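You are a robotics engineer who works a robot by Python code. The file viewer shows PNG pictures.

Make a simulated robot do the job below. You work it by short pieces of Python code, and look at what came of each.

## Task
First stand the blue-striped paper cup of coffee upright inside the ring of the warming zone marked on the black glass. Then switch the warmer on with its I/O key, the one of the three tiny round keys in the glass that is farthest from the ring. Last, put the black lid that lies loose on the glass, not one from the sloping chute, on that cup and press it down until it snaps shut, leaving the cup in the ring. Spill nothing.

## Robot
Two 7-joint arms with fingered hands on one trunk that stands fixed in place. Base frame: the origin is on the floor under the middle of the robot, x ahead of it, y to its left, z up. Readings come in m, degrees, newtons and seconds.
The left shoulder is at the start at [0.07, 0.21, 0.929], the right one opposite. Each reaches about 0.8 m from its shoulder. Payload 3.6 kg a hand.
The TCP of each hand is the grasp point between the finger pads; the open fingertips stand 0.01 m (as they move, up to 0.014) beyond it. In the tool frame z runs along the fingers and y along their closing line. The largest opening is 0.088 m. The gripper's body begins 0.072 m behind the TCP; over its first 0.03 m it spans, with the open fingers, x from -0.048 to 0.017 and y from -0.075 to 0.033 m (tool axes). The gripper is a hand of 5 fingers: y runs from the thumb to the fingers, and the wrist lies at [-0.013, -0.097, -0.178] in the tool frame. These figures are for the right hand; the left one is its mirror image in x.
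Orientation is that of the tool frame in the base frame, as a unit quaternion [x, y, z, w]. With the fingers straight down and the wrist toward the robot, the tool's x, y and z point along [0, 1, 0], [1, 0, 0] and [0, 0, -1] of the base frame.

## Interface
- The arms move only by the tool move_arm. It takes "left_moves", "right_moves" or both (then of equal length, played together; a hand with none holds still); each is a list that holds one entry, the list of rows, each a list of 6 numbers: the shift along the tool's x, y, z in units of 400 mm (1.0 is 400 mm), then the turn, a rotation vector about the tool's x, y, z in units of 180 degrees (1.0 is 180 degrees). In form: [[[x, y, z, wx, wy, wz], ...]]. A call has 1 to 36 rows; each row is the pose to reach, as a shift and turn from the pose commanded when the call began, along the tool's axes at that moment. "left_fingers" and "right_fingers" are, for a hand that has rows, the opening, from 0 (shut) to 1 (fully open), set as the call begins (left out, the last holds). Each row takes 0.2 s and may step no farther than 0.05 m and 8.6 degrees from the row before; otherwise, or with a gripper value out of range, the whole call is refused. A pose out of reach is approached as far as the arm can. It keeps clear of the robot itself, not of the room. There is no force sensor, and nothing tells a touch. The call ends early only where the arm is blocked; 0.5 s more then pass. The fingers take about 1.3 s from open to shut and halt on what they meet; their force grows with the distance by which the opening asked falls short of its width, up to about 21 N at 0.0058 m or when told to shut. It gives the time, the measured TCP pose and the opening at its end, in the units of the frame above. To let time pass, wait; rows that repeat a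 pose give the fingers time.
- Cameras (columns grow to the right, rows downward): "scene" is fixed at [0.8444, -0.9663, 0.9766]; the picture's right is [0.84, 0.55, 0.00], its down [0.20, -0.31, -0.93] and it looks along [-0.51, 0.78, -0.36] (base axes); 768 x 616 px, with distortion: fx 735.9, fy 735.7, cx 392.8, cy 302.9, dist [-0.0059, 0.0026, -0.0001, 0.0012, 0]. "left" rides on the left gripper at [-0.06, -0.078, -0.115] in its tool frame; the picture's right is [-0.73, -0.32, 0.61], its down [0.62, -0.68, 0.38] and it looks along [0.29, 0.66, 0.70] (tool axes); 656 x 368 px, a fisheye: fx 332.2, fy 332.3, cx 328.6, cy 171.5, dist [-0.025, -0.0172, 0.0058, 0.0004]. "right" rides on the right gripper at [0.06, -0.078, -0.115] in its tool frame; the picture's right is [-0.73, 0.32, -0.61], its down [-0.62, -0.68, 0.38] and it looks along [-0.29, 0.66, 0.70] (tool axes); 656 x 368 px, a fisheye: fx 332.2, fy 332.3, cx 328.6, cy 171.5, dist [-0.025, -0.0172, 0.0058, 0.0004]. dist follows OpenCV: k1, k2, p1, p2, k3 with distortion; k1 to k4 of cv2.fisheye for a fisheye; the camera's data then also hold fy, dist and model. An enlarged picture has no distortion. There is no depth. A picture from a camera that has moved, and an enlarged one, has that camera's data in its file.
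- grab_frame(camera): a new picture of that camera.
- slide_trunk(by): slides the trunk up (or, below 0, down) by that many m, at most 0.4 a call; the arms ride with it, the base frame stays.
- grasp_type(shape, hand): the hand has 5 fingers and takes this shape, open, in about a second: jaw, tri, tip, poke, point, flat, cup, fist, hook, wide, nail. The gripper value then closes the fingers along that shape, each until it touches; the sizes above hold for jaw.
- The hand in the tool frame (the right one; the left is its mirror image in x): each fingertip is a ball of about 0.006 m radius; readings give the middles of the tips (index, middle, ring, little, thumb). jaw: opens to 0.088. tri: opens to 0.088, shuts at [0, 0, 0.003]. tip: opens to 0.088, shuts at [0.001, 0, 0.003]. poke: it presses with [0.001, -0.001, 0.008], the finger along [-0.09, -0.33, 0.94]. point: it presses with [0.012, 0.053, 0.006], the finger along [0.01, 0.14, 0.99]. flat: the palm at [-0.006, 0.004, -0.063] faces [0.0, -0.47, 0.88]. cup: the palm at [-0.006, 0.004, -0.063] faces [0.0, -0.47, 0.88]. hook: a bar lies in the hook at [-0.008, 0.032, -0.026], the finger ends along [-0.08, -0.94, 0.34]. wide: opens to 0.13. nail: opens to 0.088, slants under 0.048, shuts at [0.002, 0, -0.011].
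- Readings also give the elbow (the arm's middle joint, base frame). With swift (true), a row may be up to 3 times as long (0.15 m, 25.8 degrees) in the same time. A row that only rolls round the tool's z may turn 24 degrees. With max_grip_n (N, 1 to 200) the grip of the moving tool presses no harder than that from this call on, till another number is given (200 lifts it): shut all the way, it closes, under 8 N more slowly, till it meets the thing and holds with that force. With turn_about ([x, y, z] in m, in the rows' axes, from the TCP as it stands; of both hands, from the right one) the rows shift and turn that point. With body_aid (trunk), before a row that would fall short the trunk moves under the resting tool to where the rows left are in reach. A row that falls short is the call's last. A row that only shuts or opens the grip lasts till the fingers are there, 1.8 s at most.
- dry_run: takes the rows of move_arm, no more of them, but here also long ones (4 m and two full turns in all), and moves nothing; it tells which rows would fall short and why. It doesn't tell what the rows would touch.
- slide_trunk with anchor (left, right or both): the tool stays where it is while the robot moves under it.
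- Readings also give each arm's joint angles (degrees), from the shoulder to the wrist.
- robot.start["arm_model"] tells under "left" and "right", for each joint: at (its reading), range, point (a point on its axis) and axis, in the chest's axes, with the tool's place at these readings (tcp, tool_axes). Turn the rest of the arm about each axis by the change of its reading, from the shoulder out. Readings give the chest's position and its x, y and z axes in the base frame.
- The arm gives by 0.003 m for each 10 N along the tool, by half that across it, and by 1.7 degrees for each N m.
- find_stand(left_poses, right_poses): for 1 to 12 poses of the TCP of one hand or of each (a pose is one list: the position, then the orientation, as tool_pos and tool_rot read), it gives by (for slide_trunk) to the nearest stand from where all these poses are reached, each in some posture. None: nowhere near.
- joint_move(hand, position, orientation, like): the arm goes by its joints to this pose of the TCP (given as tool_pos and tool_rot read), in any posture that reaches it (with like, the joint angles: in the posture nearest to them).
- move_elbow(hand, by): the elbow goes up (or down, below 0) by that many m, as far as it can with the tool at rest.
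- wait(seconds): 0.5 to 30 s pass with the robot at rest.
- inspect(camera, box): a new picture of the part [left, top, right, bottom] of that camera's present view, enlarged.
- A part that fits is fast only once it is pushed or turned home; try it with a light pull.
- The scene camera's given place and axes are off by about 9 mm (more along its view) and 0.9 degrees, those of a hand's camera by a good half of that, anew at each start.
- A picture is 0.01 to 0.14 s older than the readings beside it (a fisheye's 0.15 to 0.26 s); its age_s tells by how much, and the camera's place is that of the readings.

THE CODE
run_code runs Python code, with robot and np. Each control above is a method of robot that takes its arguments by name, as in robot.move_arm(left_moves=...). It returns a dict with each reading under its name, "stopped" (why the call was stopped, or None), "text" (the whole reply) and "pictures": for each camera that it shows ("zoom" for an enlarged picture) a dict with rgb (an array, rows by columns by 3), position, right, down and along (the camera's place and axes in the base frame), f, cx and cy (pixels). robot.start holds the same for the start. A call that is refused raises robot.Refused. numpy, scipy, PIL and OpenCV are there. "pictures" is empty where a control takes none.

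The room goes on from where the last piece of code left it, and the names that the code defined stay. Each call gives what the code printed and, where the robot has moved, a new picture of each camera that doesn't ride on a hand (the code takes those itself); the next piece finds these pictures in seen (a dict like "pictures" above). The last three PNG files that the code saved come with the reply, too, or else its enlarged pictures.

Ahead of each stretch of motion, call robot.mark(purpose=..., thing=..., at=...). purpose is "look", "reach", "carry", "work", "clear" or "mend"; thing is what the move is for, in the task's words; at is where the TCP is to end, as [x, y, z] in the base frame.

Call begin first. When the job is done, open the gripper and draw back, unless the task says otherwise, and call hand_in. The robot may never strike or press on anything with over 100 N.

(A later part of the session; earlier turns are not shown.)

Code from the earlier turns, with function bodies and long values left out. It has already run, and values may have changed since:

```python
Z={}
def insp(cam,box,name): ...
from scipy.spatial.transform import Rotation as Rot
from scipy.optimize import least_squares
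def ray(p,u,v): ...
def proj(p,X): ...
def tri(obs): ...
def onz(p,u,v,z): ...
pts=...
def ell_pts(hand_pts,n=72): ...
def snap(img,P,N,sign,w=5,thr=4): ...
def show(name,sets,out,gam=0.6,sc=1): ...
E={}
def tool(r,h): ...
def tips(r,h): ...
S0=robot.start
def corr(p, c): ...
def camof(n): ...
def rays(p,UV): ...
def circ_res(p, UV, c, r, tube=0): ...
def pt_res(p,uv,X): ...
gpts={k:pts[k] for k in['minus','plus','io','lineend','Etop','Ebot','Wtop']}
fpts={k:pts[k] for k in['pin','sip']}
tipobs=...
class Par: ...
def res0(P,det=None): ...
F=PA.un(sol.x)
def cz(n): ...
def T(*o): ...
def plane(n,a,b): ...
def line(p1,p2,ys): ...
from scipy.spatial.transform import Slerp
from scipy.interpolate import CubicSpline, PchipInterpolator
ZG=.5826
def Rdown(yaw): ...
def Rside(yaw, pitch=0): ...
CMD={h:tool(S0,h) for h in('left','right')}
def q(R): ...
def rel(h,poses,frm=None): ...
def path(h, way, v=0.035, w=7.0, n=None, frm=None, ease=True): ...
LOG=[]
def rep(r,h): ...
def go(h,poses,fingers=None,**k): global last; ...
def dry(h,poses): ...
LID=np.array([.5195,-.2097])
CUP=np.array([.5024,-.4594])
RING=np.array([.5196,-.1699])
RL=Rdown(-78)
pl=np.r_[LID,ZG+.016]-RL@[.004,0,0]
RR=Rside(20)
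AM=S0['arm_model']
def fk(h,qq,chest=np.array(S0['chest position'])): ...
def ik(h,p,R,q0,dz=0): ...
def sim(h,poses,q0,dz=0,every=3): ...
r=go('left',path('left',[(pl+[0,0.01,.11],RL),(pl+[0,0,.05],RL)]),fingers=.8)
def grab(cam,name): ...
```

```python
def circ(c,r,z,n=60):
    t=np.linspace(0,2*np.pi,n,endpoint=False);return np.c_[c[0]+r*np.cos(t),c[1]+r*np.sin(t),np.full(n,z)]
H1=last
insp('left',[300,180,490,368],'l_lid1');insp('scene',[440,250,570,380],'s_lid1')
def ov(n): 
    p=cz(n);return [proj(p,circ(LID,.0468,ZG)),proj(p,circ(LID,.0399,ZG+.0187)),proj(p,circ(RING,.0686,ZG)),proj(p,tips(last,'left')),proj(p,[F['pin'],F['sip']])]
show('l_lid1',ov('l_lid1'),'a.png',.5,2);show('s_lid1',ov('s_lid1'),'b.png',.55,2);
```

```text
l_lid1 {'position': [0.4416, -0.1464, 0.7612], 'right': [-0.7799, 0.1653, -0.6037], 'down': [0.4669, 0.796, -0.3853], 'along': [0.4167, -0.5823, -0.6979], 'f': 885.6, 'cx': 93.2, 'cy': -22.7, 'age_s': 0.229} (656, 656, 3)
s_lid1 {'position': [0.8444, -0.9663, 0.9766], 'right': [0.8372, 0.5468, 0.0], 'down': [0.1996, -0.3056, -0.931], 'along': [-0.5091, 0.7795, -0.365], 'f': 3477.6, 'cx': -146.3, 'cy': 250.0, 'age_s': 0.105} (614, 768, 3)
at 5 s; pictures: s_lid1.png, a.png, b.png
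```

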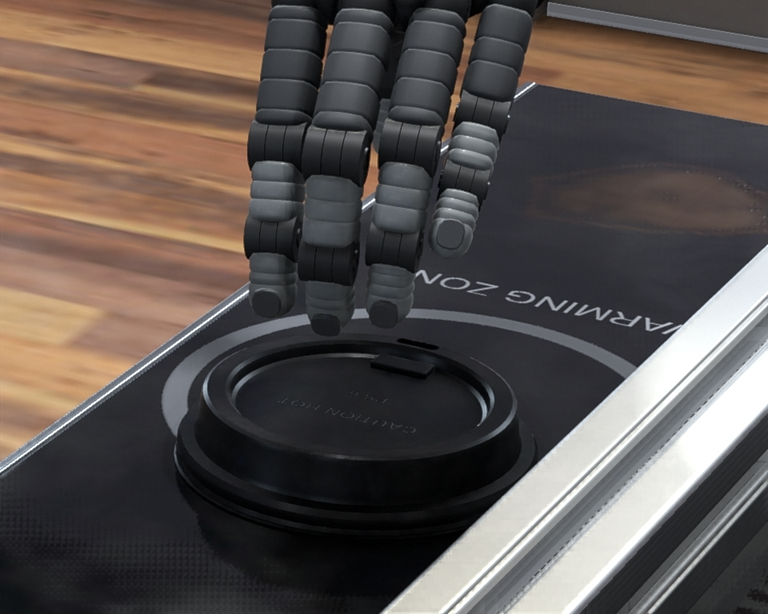

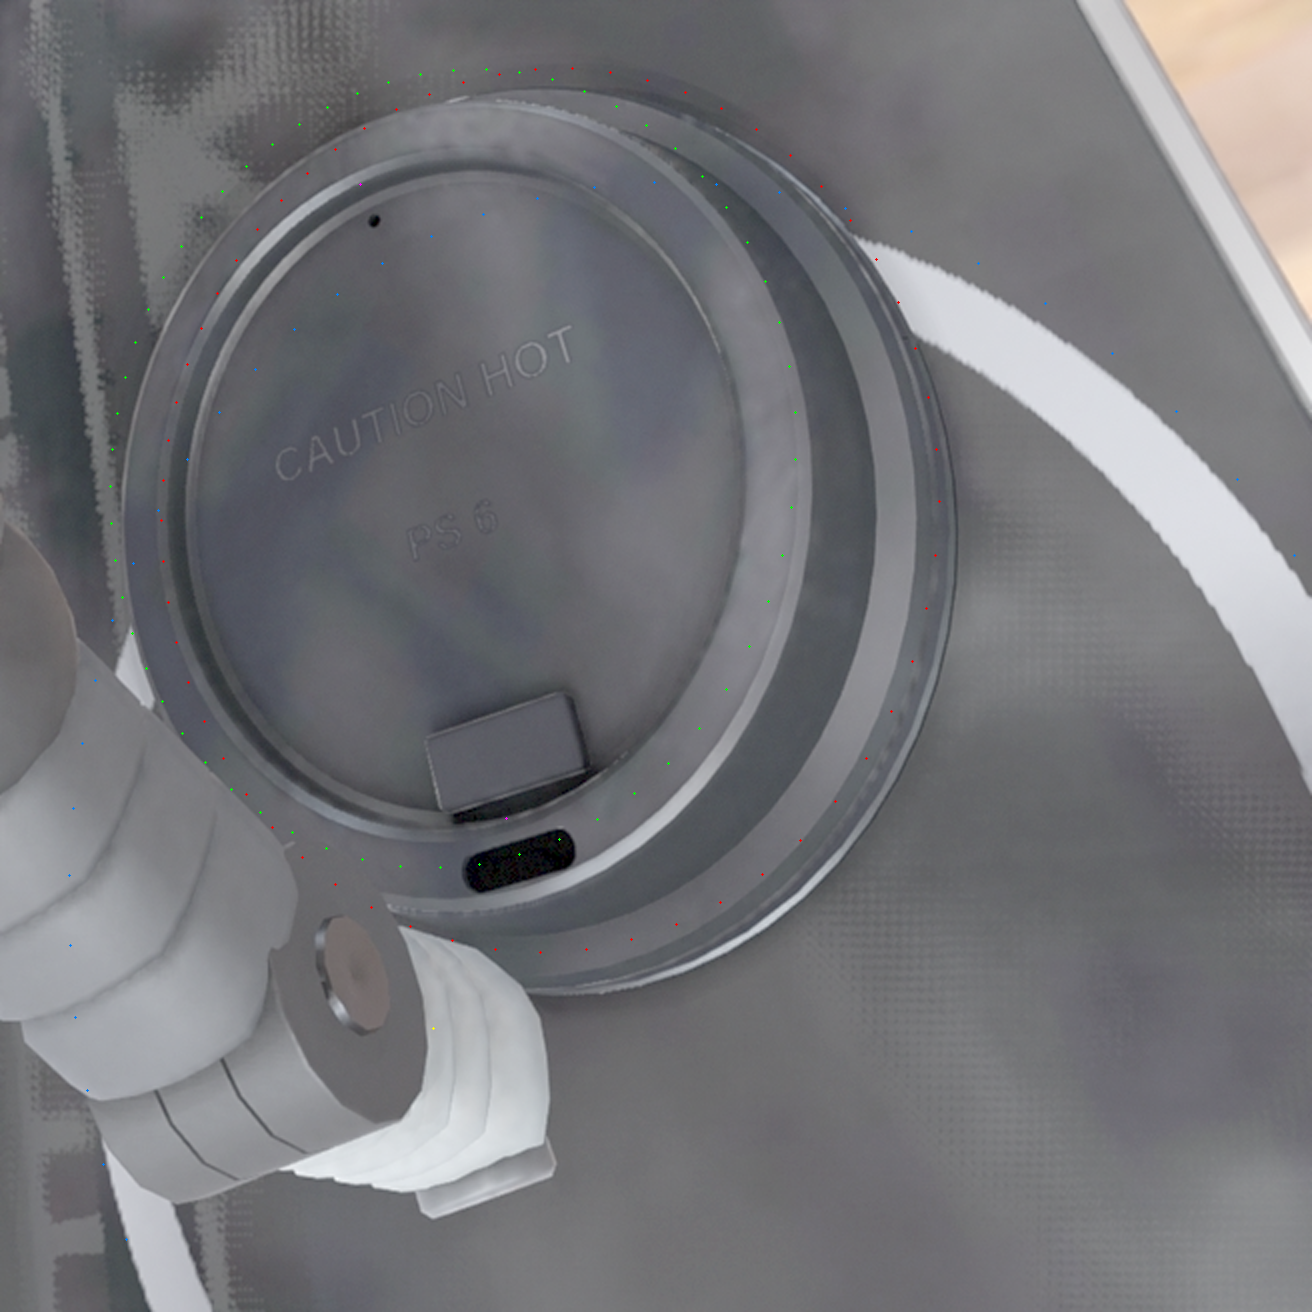

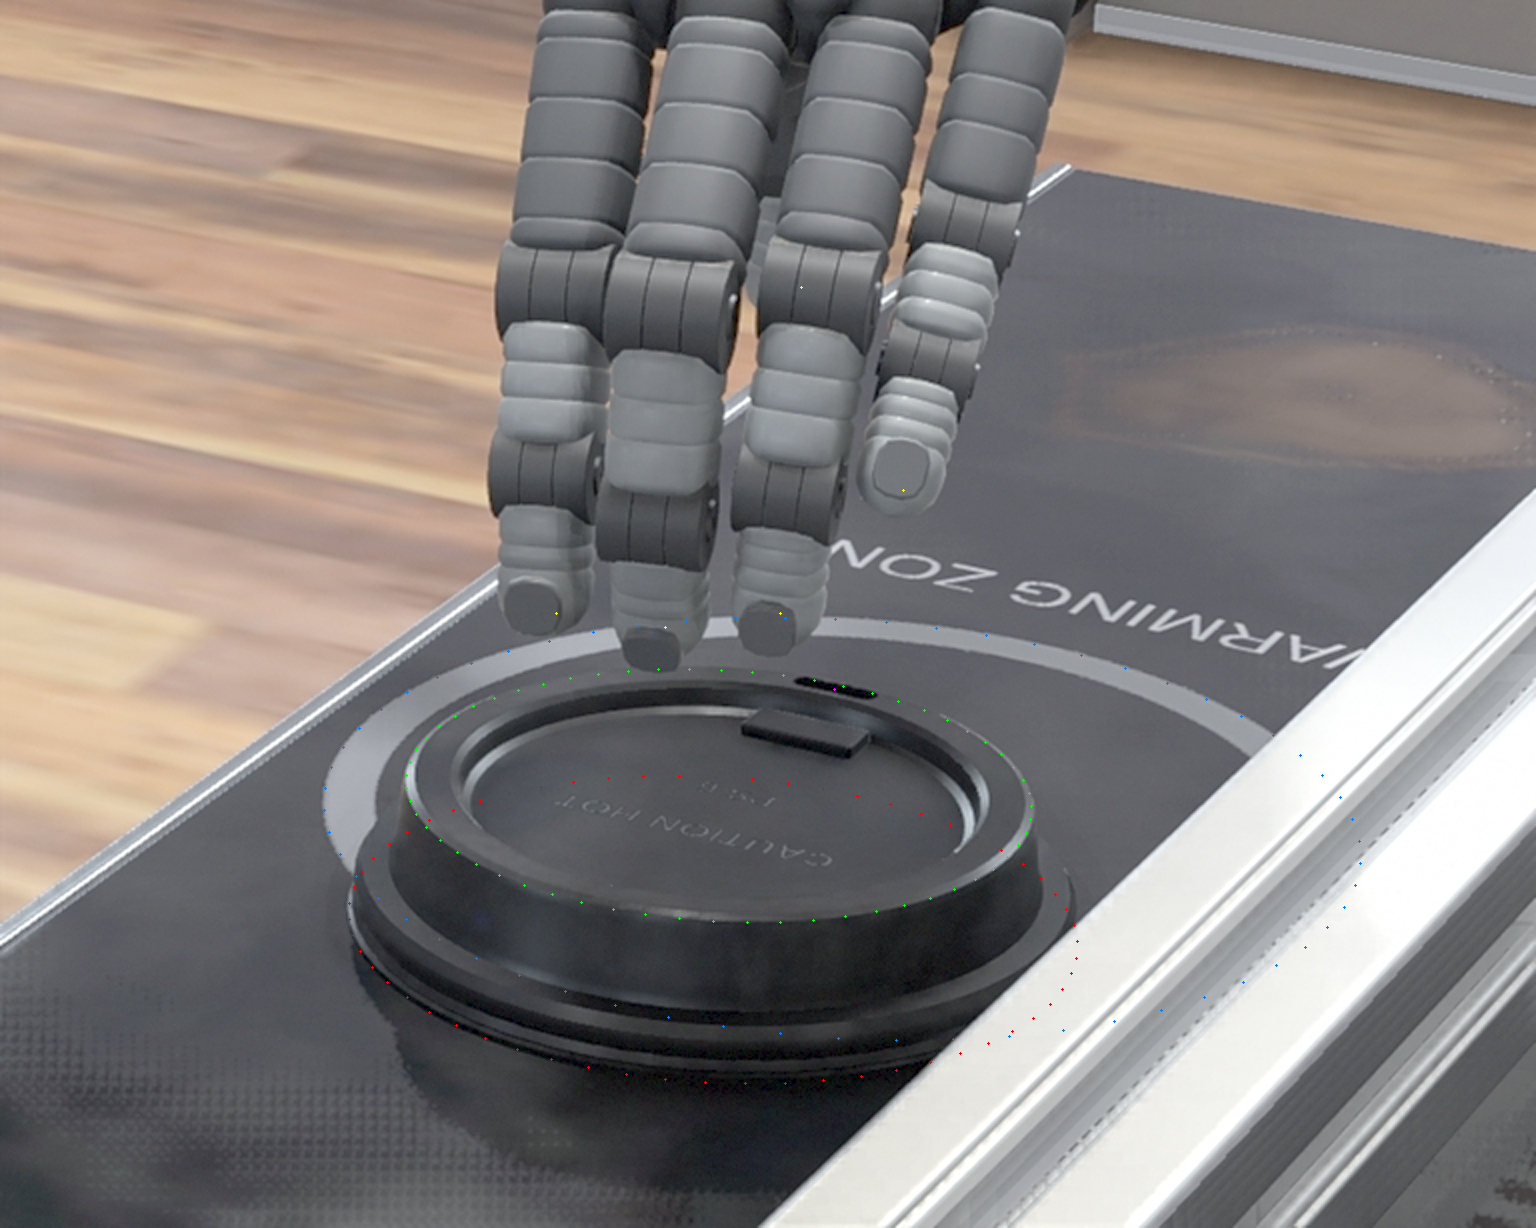

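```python
h2=lambda a:np.array(a,float)/2-.25
E['lidbase_l1']=h2([(860,243),(930,385),(957,530),(935,690),(860,838),(740,945),(600,992)])
E['lidtop_l1']=h2([(123,520),(152,350),(240,210),(350,128),(480,102),(620,130),(740,232),(803,380),(810,520),(775,690),(680,820),(540,900),(440,912)])
E['ring_l1']=h2([(865,238),(1000,298),(1150,405),(1250,515),(1310,598)])
E['ring_lh']=h2([(897,443),(960,478),(1010,540),(1037,620),(1036,690),(1028,730)])
E['base_lh']=h2([(645,112),(680,102),(710,77),(721,48)])
fpts['pin']=pts['pin']+[('l_lid1',*h2((374,220)))];fpts['sip']=pts['sip']+[('l_lid1',*h2((519,860))),('s_lid1',*h2((836,688)))]
T1=tips(H1,'left')
tipobs1=[('s_lid1',h2(uv),T1[i]) for i,uv in enumerate([(545,590),(658,618),(780,610),(903,474)])]
STOP={}  # picture -> stop name
for n in Z:
    if n[0]=='l': STOP[n]='L0'
    if n[0]=='r': STOP[n]='R0'
STOP['l_lid1']=STOP['l_h1']='L1'
def mkcam(P):
    C={}
    def cam(n):
        if n not in C:
            p=corr(Z[n],P[camof(n)])
            if n in STOP and STOP[n] in P: p=corr(p,P[STOP[n]])
            C[n]=p
        return C[n]
    return cam
def res1(P):
    cam=mkcam(P);zg=P['zg'][0];R={}
    R['prior']=np.r_[P['scene']/np.r_[.005,.005,.008,[np.radians(.6)]*3],P['right']/np.r_[[.003]*3,[np.radians(.35)]*3],P['left']/np.r_[[.003]*3,[np.radians(.35)]*3],P['tb']/.002]
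    R['stops']=np.concatenate([P[s]/np.r_[[.0007]*3,[np.radians(.12)]*3] for s in sorted(set(STOP.values())) if s in P])
    for k,o in gpts.items(): R[k]=np.concatenate([pt_res(cam(n),(u,v),np.r_[P[k],zg]) for n,u,v in o])/(.002 if k=='corner' else .0005)
    for k,o in fpts.items(): R[k]=np.concatenate([pt_res(cam(n),(u,v),P[k]) for n,u,v in o])/.0004
    R['tips']=np.concatenate([pt_res(cam(n) if n[0]=='s' else corr(Z[n],P[camof(n)]),uv,X+[0,0,P['tb'][0]]) for n,uv,X in tipobs+tipobs1])/.0013
    for k,n in [('ring_r','r_lid'),('ring_l','l_lid'),('ring_s','z0'),('ring_l1','l_lid1'),('ring_lh','l_h1')]: R[k]=circ_res(cam(n),E[k],np.r_[P['ring'][:2],zg],P['ring'][2])/.0007
    for k,n in [('rim_s','s_cup'),('rim_r','r_cup')]: R[k]=circ_res(cam(n),E[k],np.r_[P['cup'],zg+P['rim'][1]],P['rim'][0]-.0015,.0015)/.0007
    for k,n in [('base_s','s_cup'),('base_r','r_cup'),('base_lh','l_h1')]: R[k]=circ_res(cam(n),E[k],np.r_[P['cup'],zg],P['rb'][0])/.0007
    for s,n in [('s','z0'),('l','l_lid'),('r','r_lid'),('l1','l_lid1')]:
        w=.0005 if s=='l1' else .001
        R['lb'+s]=circ_res(cam(n),E['lidbase_'+s],np.r_[P['lid'],zg],P['lidr'][0])/w
        R['lt'+s]=circ_res(cam(n),E['lidtop_'+s],np.r_[P['lid'],zg+P['lidr'][2]],P['lidr'][1])/w
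    return R
def fit(fn,init,verbose=True):
    PA=Par(init)
    sol=least_squares(lambda x:np.concatenate(list(fn(PA.un(x)).values())),PA.x0,loss='soft_l1',x_scale=.001)
    G=PA.un(sol.x);sd=PA.un(np.sqrt(np.diag(np.linalg.pinv(sol.jac.T@sol.jac))))
    if verbose:
        for k in G: print(k,G[k],sd[k])
        print({k:(float(np.round(np.median(np.abs(v)),2)),float(np.round(np.abs(v).max(),1))) for k,v in fn(G).items()})
    return G
F1=fit(res1,{**F,'L0':np.zeros(6),'R0':np.zeros(6),'L1':np.zeros(6)})
```

```text
scene [ 0.004   0.0097 -0.005  -0.0058  0.0098  0.013 ] [0.0026 0.0023 0.0025 0.0021 0.0032 0.0024]
right [-0.0017  0.0024 -0.0005 -0.0014 -0.002   0.0079] [0.0013 0.001  0.0015 0.0032 0.0031 0.0031]
left [ 0.0013 -0.0017 -0.0015  0.0015  0.0022  0.0007] [0.0014 0.0011 0.0015 0.0038 0.0039 0.0034]
zg [0.5812] [0.0019]
ring [ 0.5203 -0.1683  0.0689] [0.0008 0.0009 0.0002]
cup [ 0.5023 -0.4589] [0.0008 0.0008]
rim [0.0441 0.1135] [0.0002 0.0005]
rb [0.0312] [0.0003]
lid [ 0.5201 -0.2082] [0.0007 0.0009]
lidr [0.0469 0.0402 0.0188] [0.0003 0.0002 0.0004]
tb [0.0009] [0.0017]
minus [ 0.5302 -0.5492] [0.0012 0.0011]
plus [ 0.5294 -0.5762] [0.0013 0.0012]
io [ 0.5299 -0.6042] [0.0013 0.0012]
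lineend [ 0.5524 -0.6123] [0.0014 0.0013]
Etop [ 0.4723 -0.0857] [0.0009 0.0011]
Ebot [ 0.472  -0.0778] [0.0009 0.0012]
Wtop [ 0.5697 -0.0857] [0.001  0.0012]
corner [0.4466 0.0977] [0.002  0.0027]
pin [ 0.5199 -0.2381  0.5973] [0.0008 0.0009 0.002 ]
sip [ 0.5201 -0.1713  0.6008] [0.0007 0.0009 0.0019]
L0 [ 0.0001  0.0005 -0.0005 -0.0004  0.0009  0.0011] [0.0007 0.0008 0.0008 0.002  0.0021 0.0023]
R0 [-0.0003  0.0001 -0.0001 -0.0001 -0.0005  0.0006] [0.0007 0.0006 0.0007 0.0019 0.002  0.0022]
L1 [-0.0002 -0.0011  0.0004  0.0009 -0.0009 -0.001 ] [0.0006 0.001  0.0007 0.0021 0.0021 0.0023]
{'prior': (0.55, 1.9), 'stops': (0.41, 1.6), 'minus': (0.28, 0.6), 'plus': (0.01, 0.0), 'io': (0.09, 0.2), 'lineend': (0.31, 0.4), 'Etop': (0.34, 2.8), 'Ebot': (0.88, 1.8), 'Wtop': (0.38, 0.8), 'corner': (0.1, 0.1), 'pin': (0.25, 0.6), 'sip': (0.18, 1.1), 'tips': (0.35, 1.1), 'ring_r': (0.27, 3.5), 'ring_l': (0.25, 2.6), 'ring_s': (0.13, 0.5), 'ring_l1': (0.43, 0.7), 'ring_lh': (0.86, 1.4), 'rim_s': (0.1, 0.9), 'rim_r': (0.1, 1.5), 'base_s': (0.39, 0.7), 'base_r': (0.16, 0.8), 'base_lh': (0.82, 1.5), 'lbs': (0.37, 1.0), 'lts': (0.45, 0.9), 'lbl': (0.55, 1.7), 'ltl': (0.33, 1.0), 'lbr': (0.75, 2.4), 'ltr': (0.34, 1.1), 'lbl1': (0.17, 0.7), 'ltl1': (0.41, 0.8)}
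at 5 s; pictures: none, as the robot has not moved
```

```python
CC={k:F1[k].copy() for k in('scene','right','left')};ZG=F1['zg'][0];LID=F1['lid'];CUP=F1['cup'];RING=F1['ring'][:2]
tgt=CMD['left'][0]+[.0005,.003,-.0492]
robot.mark(purpose='reach',thing='black lid on the glass',at=tgt.tolist())
r=go('left',path('left',[(tgt,RL)],v=.02));H2=r
print(tips(r,'left')-np.r_[LID,ZG])
insp('scene',[440,260,570,390],'s_lid2');insp('left',[240,110,470,368],'l_lid2')
show('s_lid2',ov('s_lid2'),'a.png',.55,2);show('l_lid2',ov('l_lid2'),'b.png',.5,2);
```

```text
left t 6.6 stopped None pos [ 0.5153 -0.2054  0.6023] err [-0.0008  0.0021  0.0029] rot err [-0.02  0.23  0.06] w 0.104 q [74.5, -8.1, -95.4, 54.7, 90.9, -42.9, -19.3] elbow [0.3605, 0.1375, 0.8405] chest [0.0017, -0.0027, 0.926]
[[ 0.0034 -0.0555  0.0228]
 [ 0.0159 -0.0516  0.0222]
 [ 0.0292 -0.049   0.026 ]
 [ 0.0423 -0.0455  0.0429]
 [-0.0164  0.0596  0.0246]]
s_lid2 {'position': [0.8444, -0.9663, 0.9766], 'right': [0.8372, 0.5468, 0.0], 'down': [0.1996, -0.3056, -0.931], 'along': [-0.5091, 0.7795, -0.365], 'f': 3477.6, 'cx': -146.3, 'cy': 202.8, 'age_s': 0.103} (614, 768, 3)
l_lid2 {'position': [0.4412, -0.141, 0.716], 'right': [-0.7783, 0.1635, -0.6062], 'down': [0.4667, 0.7966, -0.3843], 'along': [0.42, -0.5819, -0.6963], 'f': 694.3, 'cx': 252.3, 'cy': 139.4, 'age_s': 0.227} (656, 656, 3)
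at 7 s; pictures: scene, l_lid2.png, a.png, b.png
```

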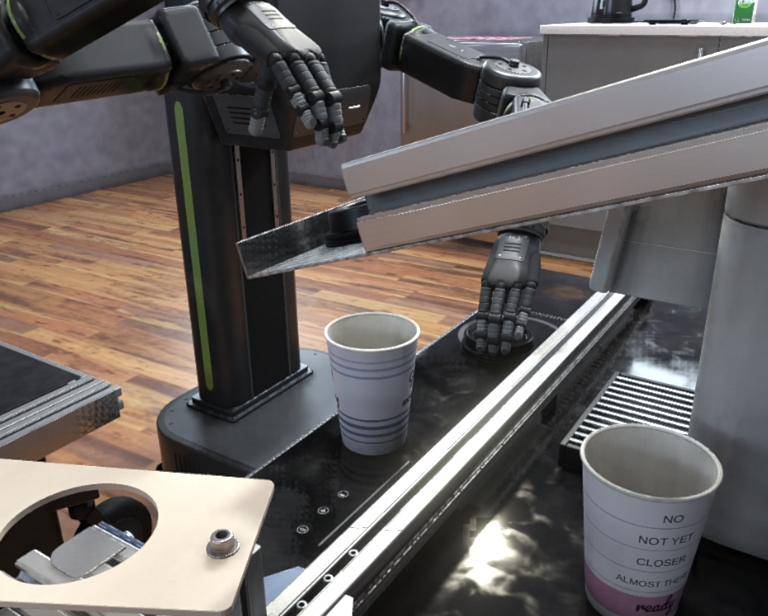

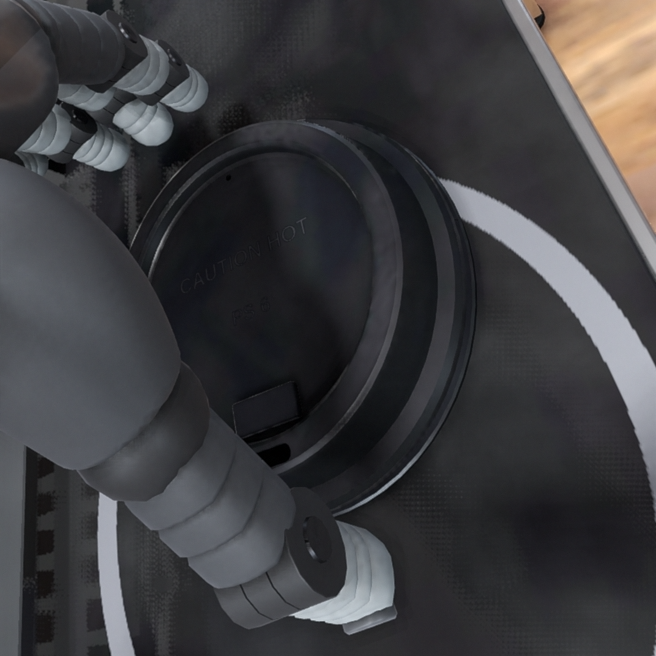

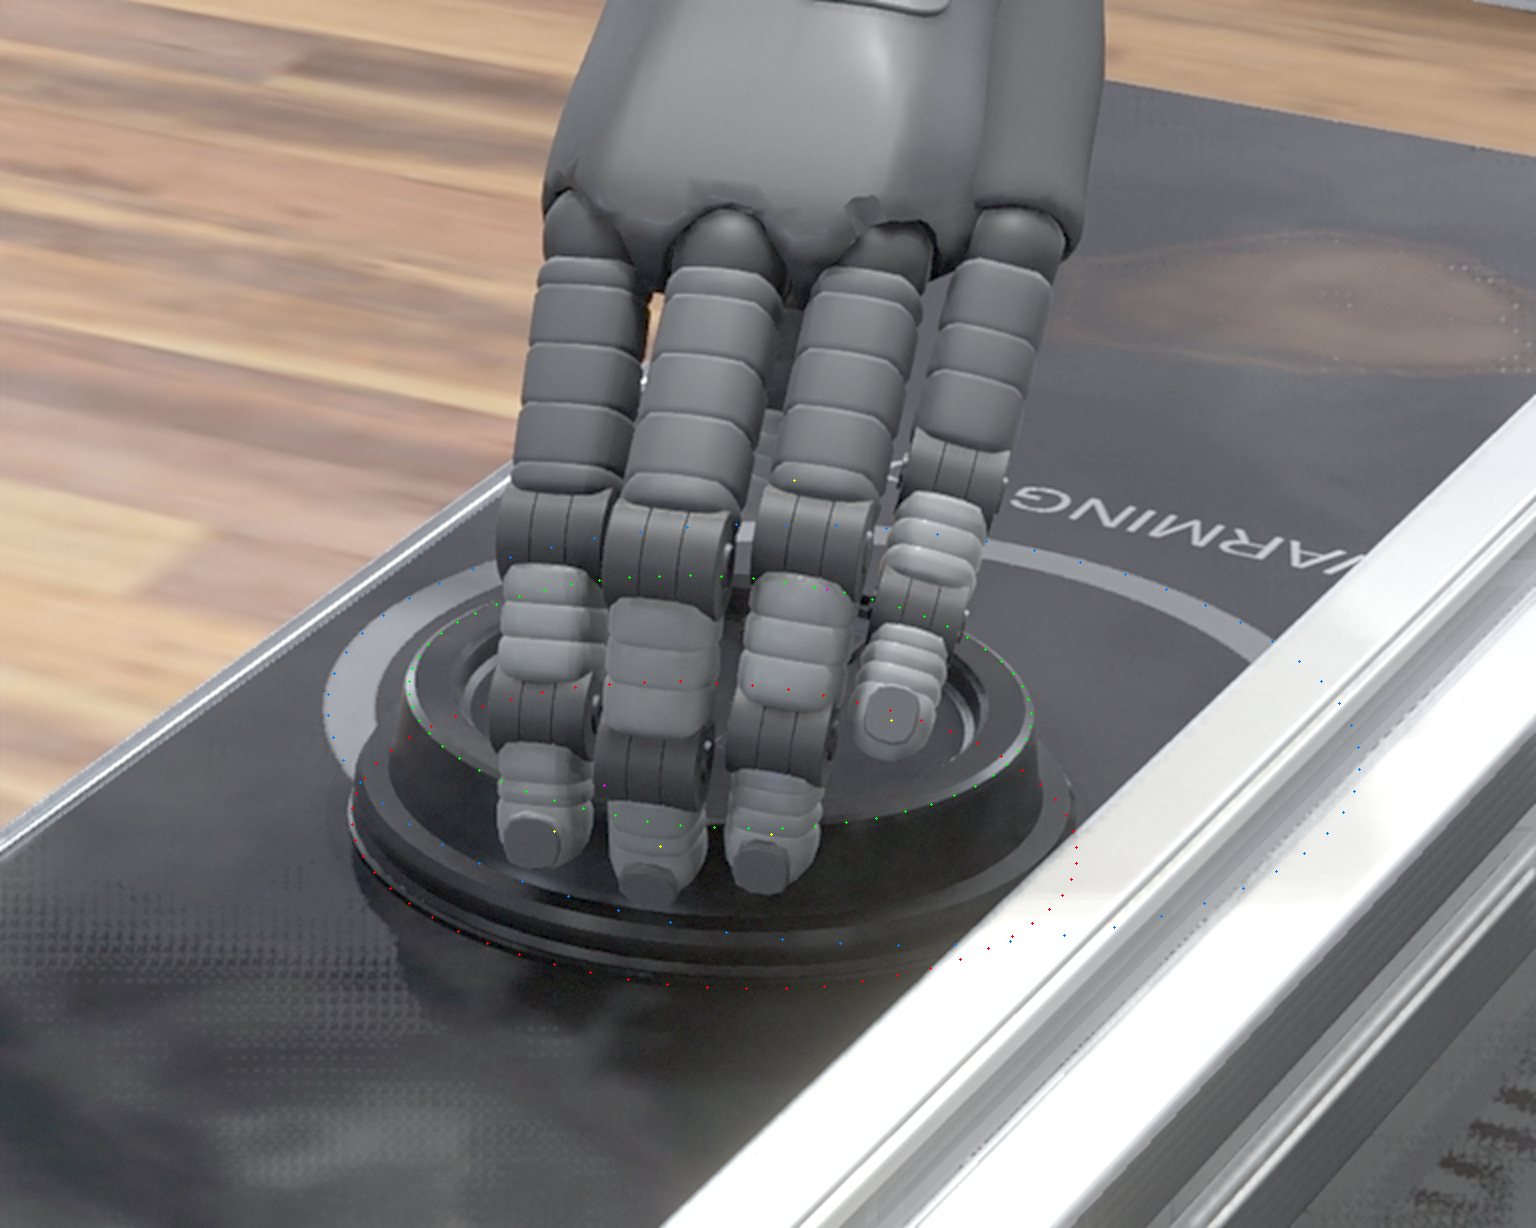

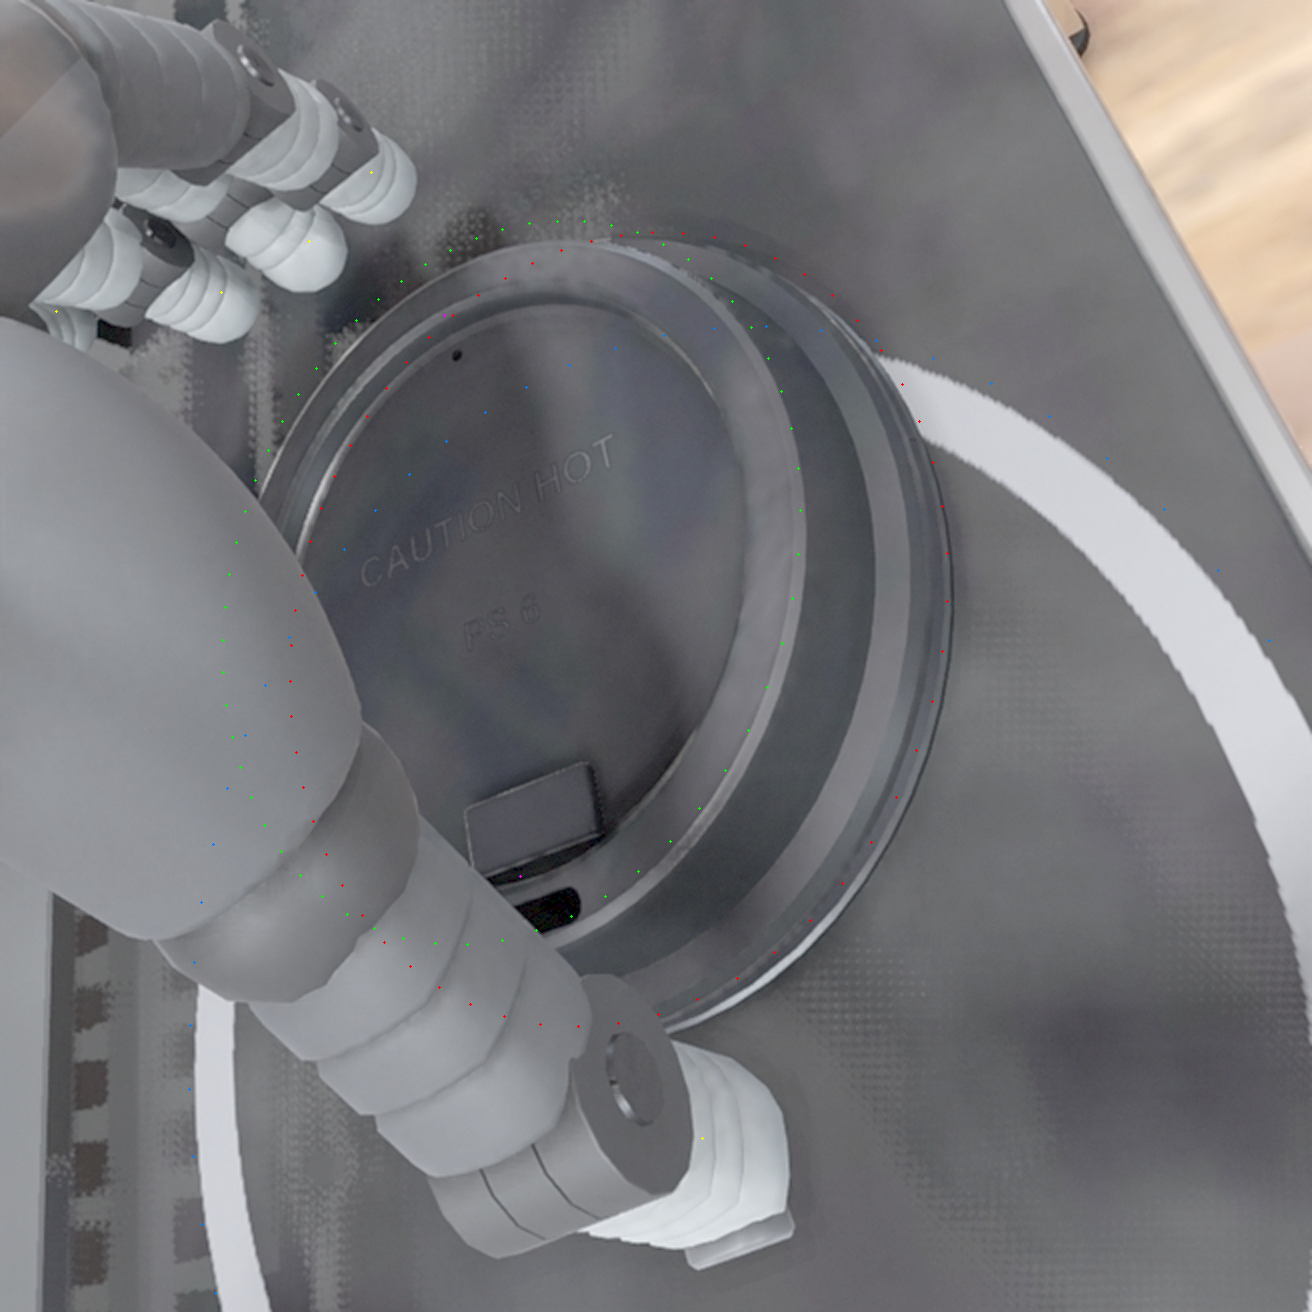

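```python
E['lidbase_l2']=h2([(880,358),(935,475),(953,600),(930,760),(870,880),(770,985),(680,1028)])
E['lidtop_l2']=h2([(262,490),(330,370),(430,280),(560,241),(660,262),(750,335),(795,440),(806,540),(785,690),(720,810),(630,900),(560,943)])
E['ring_l2']=h2([(885,357),(1000,403),(1130,495),(1230,605),(1305,725),(197,1000),(196,1150),(215,1290)])
STOP['l_lid2']='L2'
fpts['pin']=fpts['pin'][:3]+[('l_lid2',*h2((457,355)))]
def pose_cam(n,G):
    return mkcam(G)(n)
def tool_true(r,h,n,G):
    # tool pose implied by the fitted stop offset
    a=corr(Z[n],G[h]);b=mkcam(G)(n);Ma=np.stack([a['right'],a['down'],a['along']],1);Mb=np.stack([b['right'],b['down'],b['along']],1)
    D=Mb@Ma.T;p,R=tool(r,h);return b['position']+D@(p-a['position']),D@R
tl2=[(545,826),(656,856),(774,846),(896,717)]
def res2(P):
    R=res1(P);cam=mkcam(P);zg=P['zg'][0]
    R['stops']=R['stops']*.6
    R['lbl2']=circ_res(cam('l_lid2'),E['lidbase_l2'],np.r_[P['lid'],zg],P['lidr'][0])/.0004
    R['ltl2']=circ_res(cam('l_lid2'),E['lidtop_l2'],np.r_[P['lid'],zg+P['lidr'][2]],P['lidr'][1])/.0004
    R['ring_l2']=circ_res(cam('l_lid2'),E['ring_l2'],np.r_[P['ring'][:2],zg],P['ring'][2])/.0004
    for r_,n,sn,uvs in[(H2,'l_lid2','s_lid2',tl2),(H1,'l_lid1','s_lid1',[(545,590),(658,618),(780,610),(903,474)])]:
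        p,M=tool_true(r_,'left',n,P);Tp=p+np.array(r_['left_fingertips'])@M.T
        R['t'+n]=np.concatenate([pt_res(cam(sn),h2(uv),Tp[i]+[0,0,P['tb'][0]]) for i,uv in enumerate(uvs)])/.001
    return R
tipobs1=[]
F2=fit(res2,{**F1,'L2':np.zeros(6)})
for r_,n in[(S0,'l_lid'),(H1,'l_lid1'),(H2,'l_lid2')]:
    p,M=tool_true(r_,'left',n,F2);print(p,tool(r_,'left')[0])
print(CMD['left'][0], (p+np.array(H2['left_fingertips'])@M.T)-np.r_[F2['lid'],F2['zg']], M.T@(np.r_[F2['lid'],F2['zg']]-p))
```

```text
scene [ 0.0034  0.0096 -0.0022 -0.0052  0.0104  0.0132] [0.0026 0.0024 0.003  0.0021 0.0032 0.0025]
right [-0.0018  0.0025 -0.0005 -0.001  -0.0017  0.0072] [0.0014 0.0011 0.0017 0.0037 0.0038 0.0043]
left [ 0.002  -0.0024 -0.0026  0.0002  0.0003  0.0013] [0.0014 0.001  0.0014 0.0036 0.0038 0.0035]
zg [0.5818] [0.002]
ring [ 0.5195 -0.168   0.0688] [0.001  0.0011 0.0003]
cup [ 0.5016 -0.4582] [0.001 0.001]
rim [0.044  0.1132] [0.0002 0.0005]
rb [0.0311] [0.0003]
lid [ 0.5193 -0.2078] [0.0009 0.001 ]
lidr [0.0469 0.0401 0.0188] [0.0003 0.0002 0.0004]
tb [0.0008] [0.0017]
minus [ 0.5293 -0.5482] [0.0014 0.0013]
plus [ 0.5285 -0.5752] [0.0015 0.0013]
io [ 0.5291 -0.6031] [0.0015 0.0014]
lineend [ 0.5514 -0.6111] [0.0016 0.0014]
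Etop [ 0.4716 -0.0854] [0.0011 0.0013]
Ebot [ 0.4714 -0.0776] [0.0011 0.0013]
Wtop [ 0.5689 -0.0854] [0.0012 0.0014]
corner [0.4459 0.0981] [0.0021 0.0029]
pin [ 0.5192 -0.2377  0.5975] [0.001  0.001  0.0021]
sip [ 0.5194 -0.171   0.6013] [0.0009 0.0011 0.002 ]
L0 [ 0.0002  0.001  -0.0003 -0.0002  0.0006  0.0021] [0.001  0.0013 0.0009 0.0029 0.003  0.0034]
R0 [-0.0008  0.0002 -0.0004 -0.0001 -0.0012  0.0017] [0.0012 0.0009 0.0011 0.0029 0.0031 0.0038]
L1 [-0.0001 -0.0008  0.0005  0.0011 -0.0011 -0.0014] [0.0008 0.0011 0.0008 0.0031 0.0031 0.0031]
L2 [-0.0005 -0.0019 -0.0001  0.0003 -0.0007 -0.0007] [0.0009 0.0012 0.0008 0.0033 0.0032 0.003 ]
{'prior': (0.6, 1.9), 'stops': (0.31, 1.6), 'minus': (0.27, 0.6), 'plus': (0.03, 0.0), 'io': (0.11, 0.2), 'lineend': (0.35, 0.4), 'Etop': (0.33, 2.8), 'Ebot': (0.93, 1.7), 'Wtop': (0.4, 0.9), 'corner': (0.1, 0.1), 'pin': (0.26, 0.9), 'sip': (0.23, 1.1), 'tips': (0.32, 1.0), 'ring_r': (0.29, 3.5), 'ring_l': (0.22, 2.5), 'ring_s': (0.11, 0.6), 'ring_l1': (0.4, 0.7), 'ring_lh': (0.78, 1.7), 'rim_s': (0.11, 0.9), 'rim_r': (0.1, 1.5), 'base_s': (0.43, 0.8), 'base_r': (0.07, 0.6), 'base_lh': (0.84, 1.3), 'lbs': (0.3, 0.9), 'lts': (0.49, 0.9), 'lbl': (0.64, 1.7), 'ltl': (0.3, 0.9), 'lbr': (0.69, 2.5), 'ltr': (0.32, 1.1), 'lbl1': (0.19, 0.8), 'ltl1': (0.6, 1.0), 'lbl2': (0.38, 0.7), 'ltl2': (0.27, 1.2), 'ring_l2': (0.33, 1.1), 'tl_lid2': (0.69, 1.9), 'tl_lid1': (0.59, 2.1)}
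[ 0.4676 -0.0747  0.8627] [ 0.4686 -0.0751  0.863 ]
[ 0.5158 -0.2127  0.647 ] [ 0.5158 -0.2116  0.6468]
[ 0.5148 -0.207   0.6034] [ 0.5153 -0.2054  0.6023]
[ 0.5161 -0.2075  0.5994] [[ 0.0037 -0.0575  0.0234]
 [ 0.0162 -0.0536  0.0229]
 [ 0.0295 -0.051   0.0266]
 [ 0.0426 -0.0474  0.0436]
 [-0.0161  0.0576  0.0251]] [0.0043 0.0017 0.0217]
at 7 s; pictures: none, as the robot has not moved
```

```python
r=robot.grab_frame(camera='left');print(r['text']);print(H2['text']);print(r['pictures']['left']['position'])
print(fk('left',H2['left_joint angles'],np.array(H2['chest position']))[0],fk('left',H1['left_joint angles'],np.array(H1['chest position']))[0])
```

```text
taken
clock: 6.6
left_tool_pos: [0.5153, -0.2054, 0.6023]
left_tool_rot: [0.994, 0.105, -0.002, 0.0]
left_grip_width: 0.104
left_shape: wide
left_fingertips: [[-0.0042, 0.0587, -0.0017], [0.0088, 0.0575, -0.0012], [0.0224, 0.0577, -0.005], [0.0359, 0.057, -0.022], [0.0005, -0.058, -0.0035]]
left_joint angles: [74.5, -8.1, -95.4, 54.7, 90.9, -42.9, -19.3]
left_elbow: [0.3605, 0.1375, 0.8405]
right_tool_pos: [0.3871, -0.4154, 0.86]
right_tool_rot: [0.707, 0.707, 0.0, -0.002]
right_grip_width: 0.0875
right_shape: jaw
right_fingertips: [[0.0046, 0.0489, 0.0026], [-0.0091, 0.0495, 0.0027], [-0.0231, 0.0499, 0.0003], [-0.036, 0.048, -0.0163], [0.0, -0.0507, 0.001]]
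right_joint angles: [-61.3, 78.7, 89.0, 125.0, 86.1, -81.6, 23.9]
right_elbow: [0.0443, -0.5199, 0.9097]
left joints allow a turn about the tool's z of: [20.0, -80.0]
trunk travel left (down, up): [-0.465, 0.475]
chest position: [0.0017, -0.0027, 0.926]
chest axes: [[1.0, 0.0, -0.0023], [0.0, 1.0, 0.0021], [0.0023, -0.0021, 1.0]]
[ 0.4412 -0.141   0.716 ]
[ 0.5143 -0.2059  0.6047] [ 0.5142 -0.2108  0.651 ]
at 7 s; pictures: none, as the robot has not moved
```

```python
CC={k:F2[k].copy() for k in('scene','right','left')};ZG=F2['zg'][0];LID=F2['lid'];CUP=F2['cup'];RING=F2['ring'][:2]
tgt=CMD['left'][0]+[0.0003,-.0008,-.0045]
robot.mark(purpose='reach',thing='black lid on the glass',at=tgt.tolist())
r=go('left',[(tgt,RL)],fingers=.73);H3=r
print(r['left_fingertips']);print(tips(r,'left')-np.r_[LID,ZG])
insp('scene',[440,260,570,390],'s_lid3');insp('left',[240,110,470,368],'l_lid3')
show('s_lid3',ov('s_lid3'),'a.png',.55,2);show('l_lid3',ov('l_lid3'),'b.png',.5,2);
```

```text
left t 7.4 stopped None pos [ 0.5151 -0.2076  0.5959] err [-0.0013  0.0007  0.001 ] rot err [-0.02  0.23  0.06] w 0.0976 q [73.8, -8.7, -95.3, 53.5, 90.9, -42.8, -20.2] elbow [0.3546, 0.1344, 0.8375] chest [0.0017, -0.0027, 0.926]
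[[-0.0054, 0.0491, 0.0013], [0.0088, 0.0529, 0.001], [0.0228, 0.0541, -0.0025], [0.036, 0.0521, -0.0195], [-0.0001, -0.0462, 0.0016]]
[[ 0.0008 -0.049   0.0128]
 [ 0.0155 -0.0497  0.0131]
 [ 0.0294 -0.048   0.0165]
 [ 0.042  -0.0432  0.0335]
 [-0.014   0.0453  0.0126]]
s_lid3 {'position': [0.8444, -0.9663, 0.9766], 'right': [0.8372, 0.5468, 0.0], 'down': [0.1996, -0.3056, -0.931], 'along': [-0.5091, 0.7795, -0.365], 'f': 3477.6, 'cx': -146.3, 'cy': 202.8, 'age_s': 0.106} (614, 768, 3)
l_lid3 {'position': [0.4417, -0.1426, 0.7096], 'right': [-0.7791, 0.164, -0.6051], 'down': [0.4661, 0.7969, -0.3843], 'along': [0.4191, -0.5815, -0.6973], 'f': 694.3, 'cx': 252.3, 'cy': 139.4, 'age_s': 0.229} (656, 656, 3)
at 7 s; pictures: scene, l_lid3.png, a.png, b.png
```

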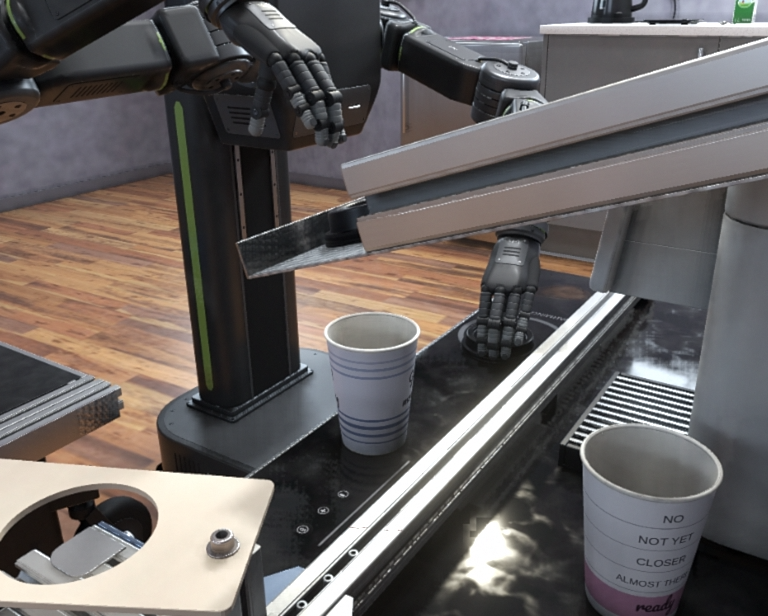

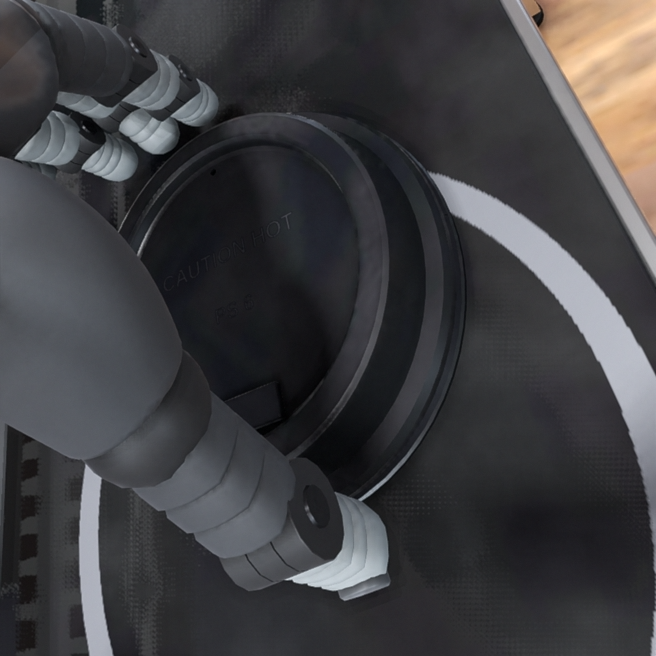

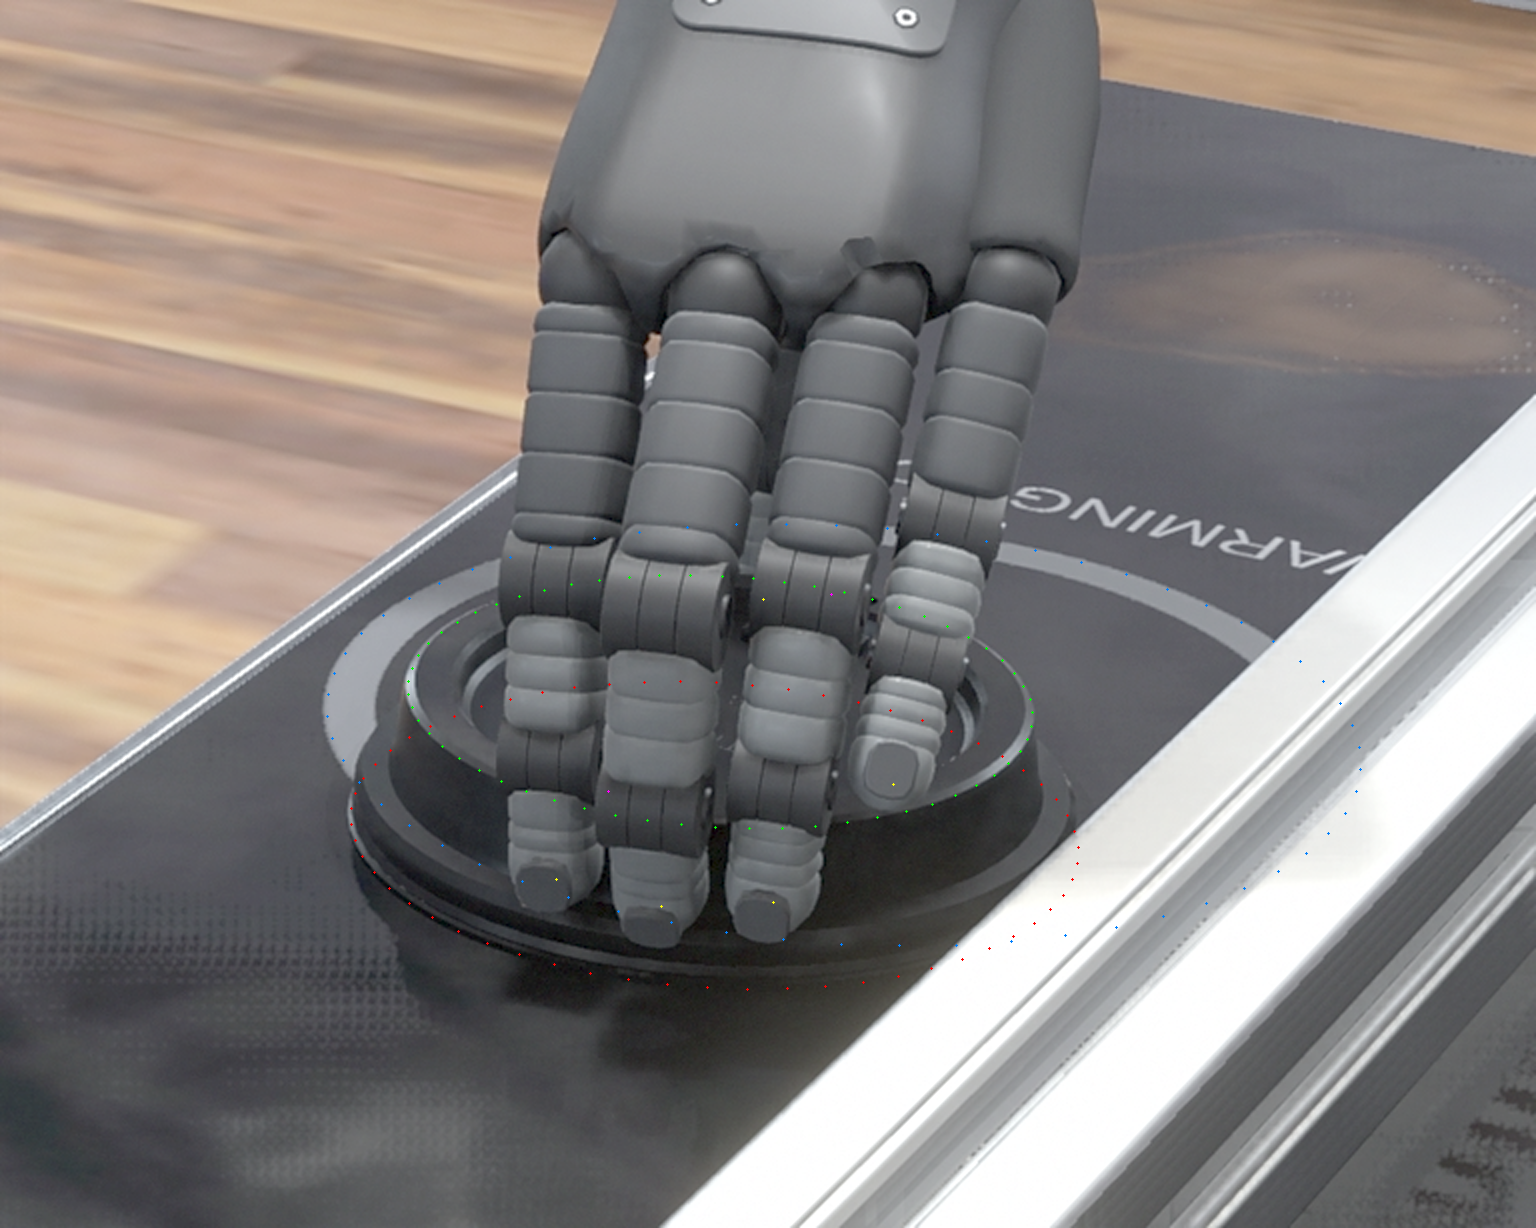

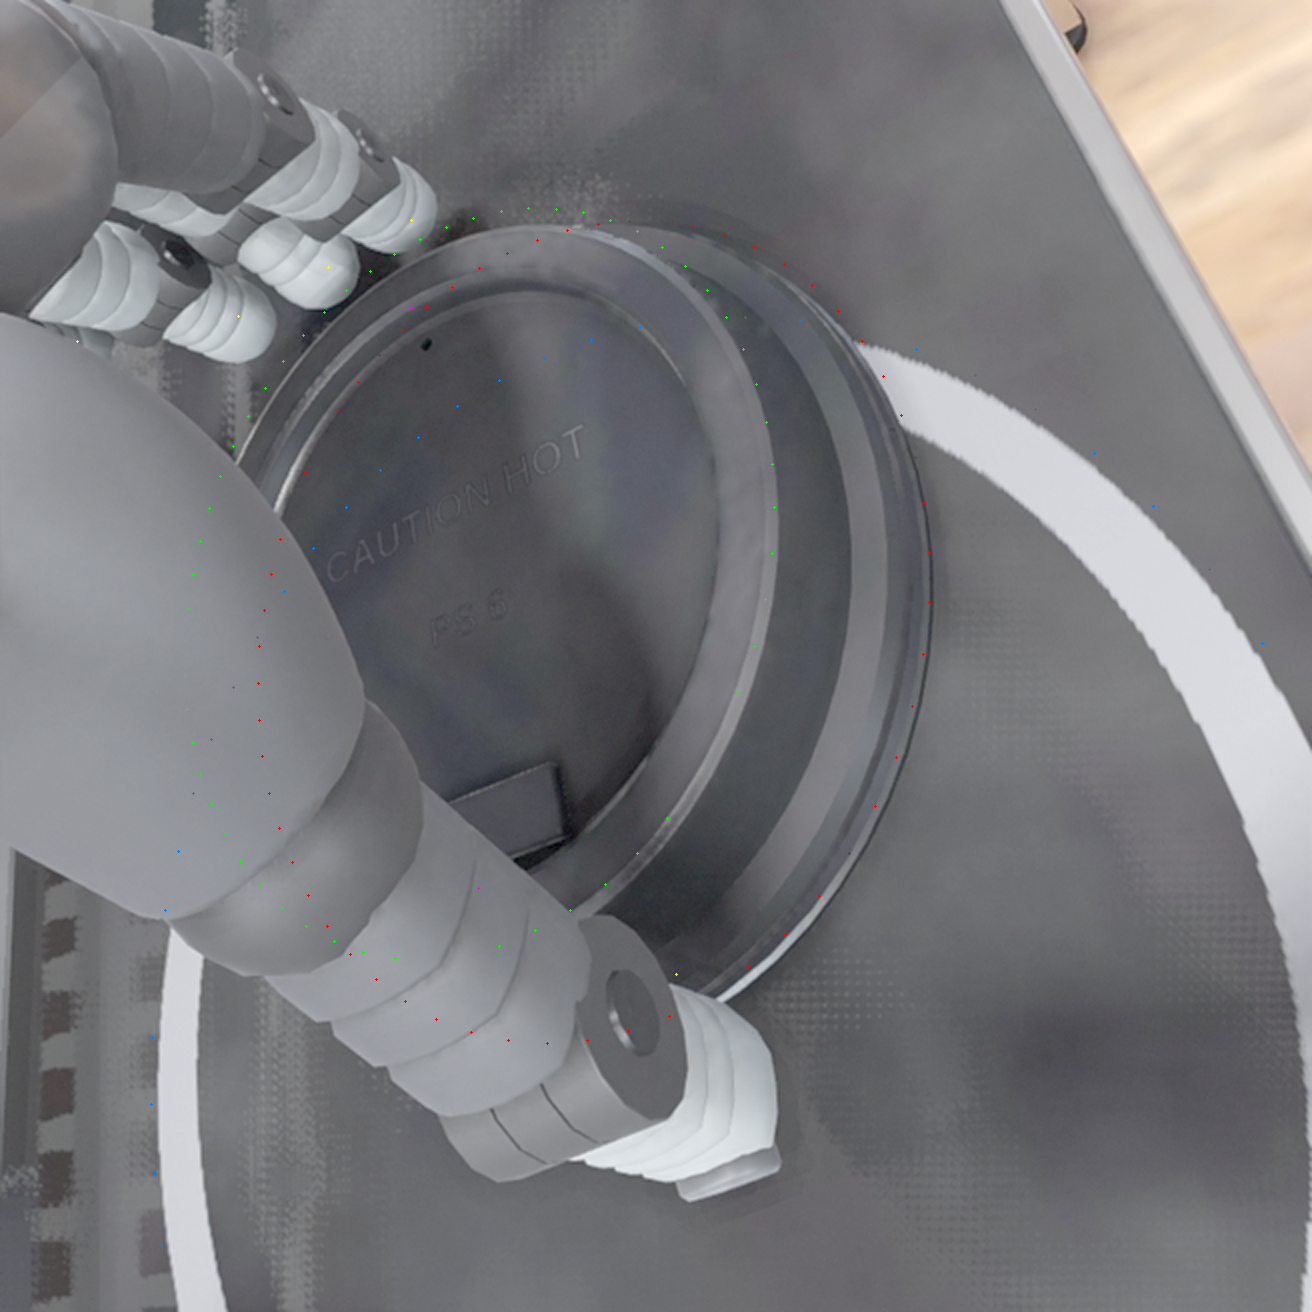

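```python
robot.mark(purpose='reach',thing='black lid on the glass',at=CMD['left'][0].tolist())
r=go('left',[CMD['left']],fingers=.5,max_grip_n=10);H4=r
print(r['left_fingertips']);print(tips(r,'left')-np.r_[LID,ZG])
insp('scene',[440,260,570,390],'s_lid4');insp('left',[240,110,470,368],'l_lid4')
show('s_lid4',ov('s_lid4'),'a.png',.55,2);show('l_lid4',ov('l_lid4'),'b.png',.5,2);
```

```text
left t 8.6 stopped None pos [ 0.5149 -0.2072  0.5971] err [-0.0015  0.0011  0.0022] rot err [-0.01  0.11  0.06] w 0.0759 q [73.9, -8.7, -95.3, 53.5, 90.9, -42.9, -20.2] elbow [0.3546, 0.1344, 0.8375] chest [0.0015, -0.0026, 0.926]
[[-0.0051, 0.0449, 0.0028], [0.0089, 0.0452, 0.0024], [0.0227, 0.041, 0.0003], [0.0363, 0.0405, -0.0117], [-0.0006, -0.0455, 0.0014]]
[[-0.     -0.0444  0.0125]
 [ 0.0137 -0.0418  0.0129]
 [ 0.0264 -0.0348  0.015 ]
 [ 0.0396 -0.0314  0.027 ]
 [-0.0145  0.045   0.014 ]]
s_lid4 {'position': [0.8444, -0.9663, 0.9766], 'right': [0.8372, 0.5468, 0.0], 'down': [0.1996, -0.3056, -0.931], 'along': [-0.5091, 0.7795, -0.365], 'f': 3477.6, 'cx': -146.3, 'cy': 202.8, 'age_s': 0.109} (614, 768, 3)
l_lid4 {'position': [0.4412, -0.1435, 0.7107], 'right': [-0.779, 0.1651, -0.6049], 'down': [0.4672, 0.7963, -0.3844], 'along': [0.4181, -0.582, -0.6974], 'f': 694.3, 'cx': 252.3, 'cy': 139.4, 'age_s': 0.233} (656, 656, 3)
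at 9 s; pictures: scene, l_lid4.png, a.png, b.png
```

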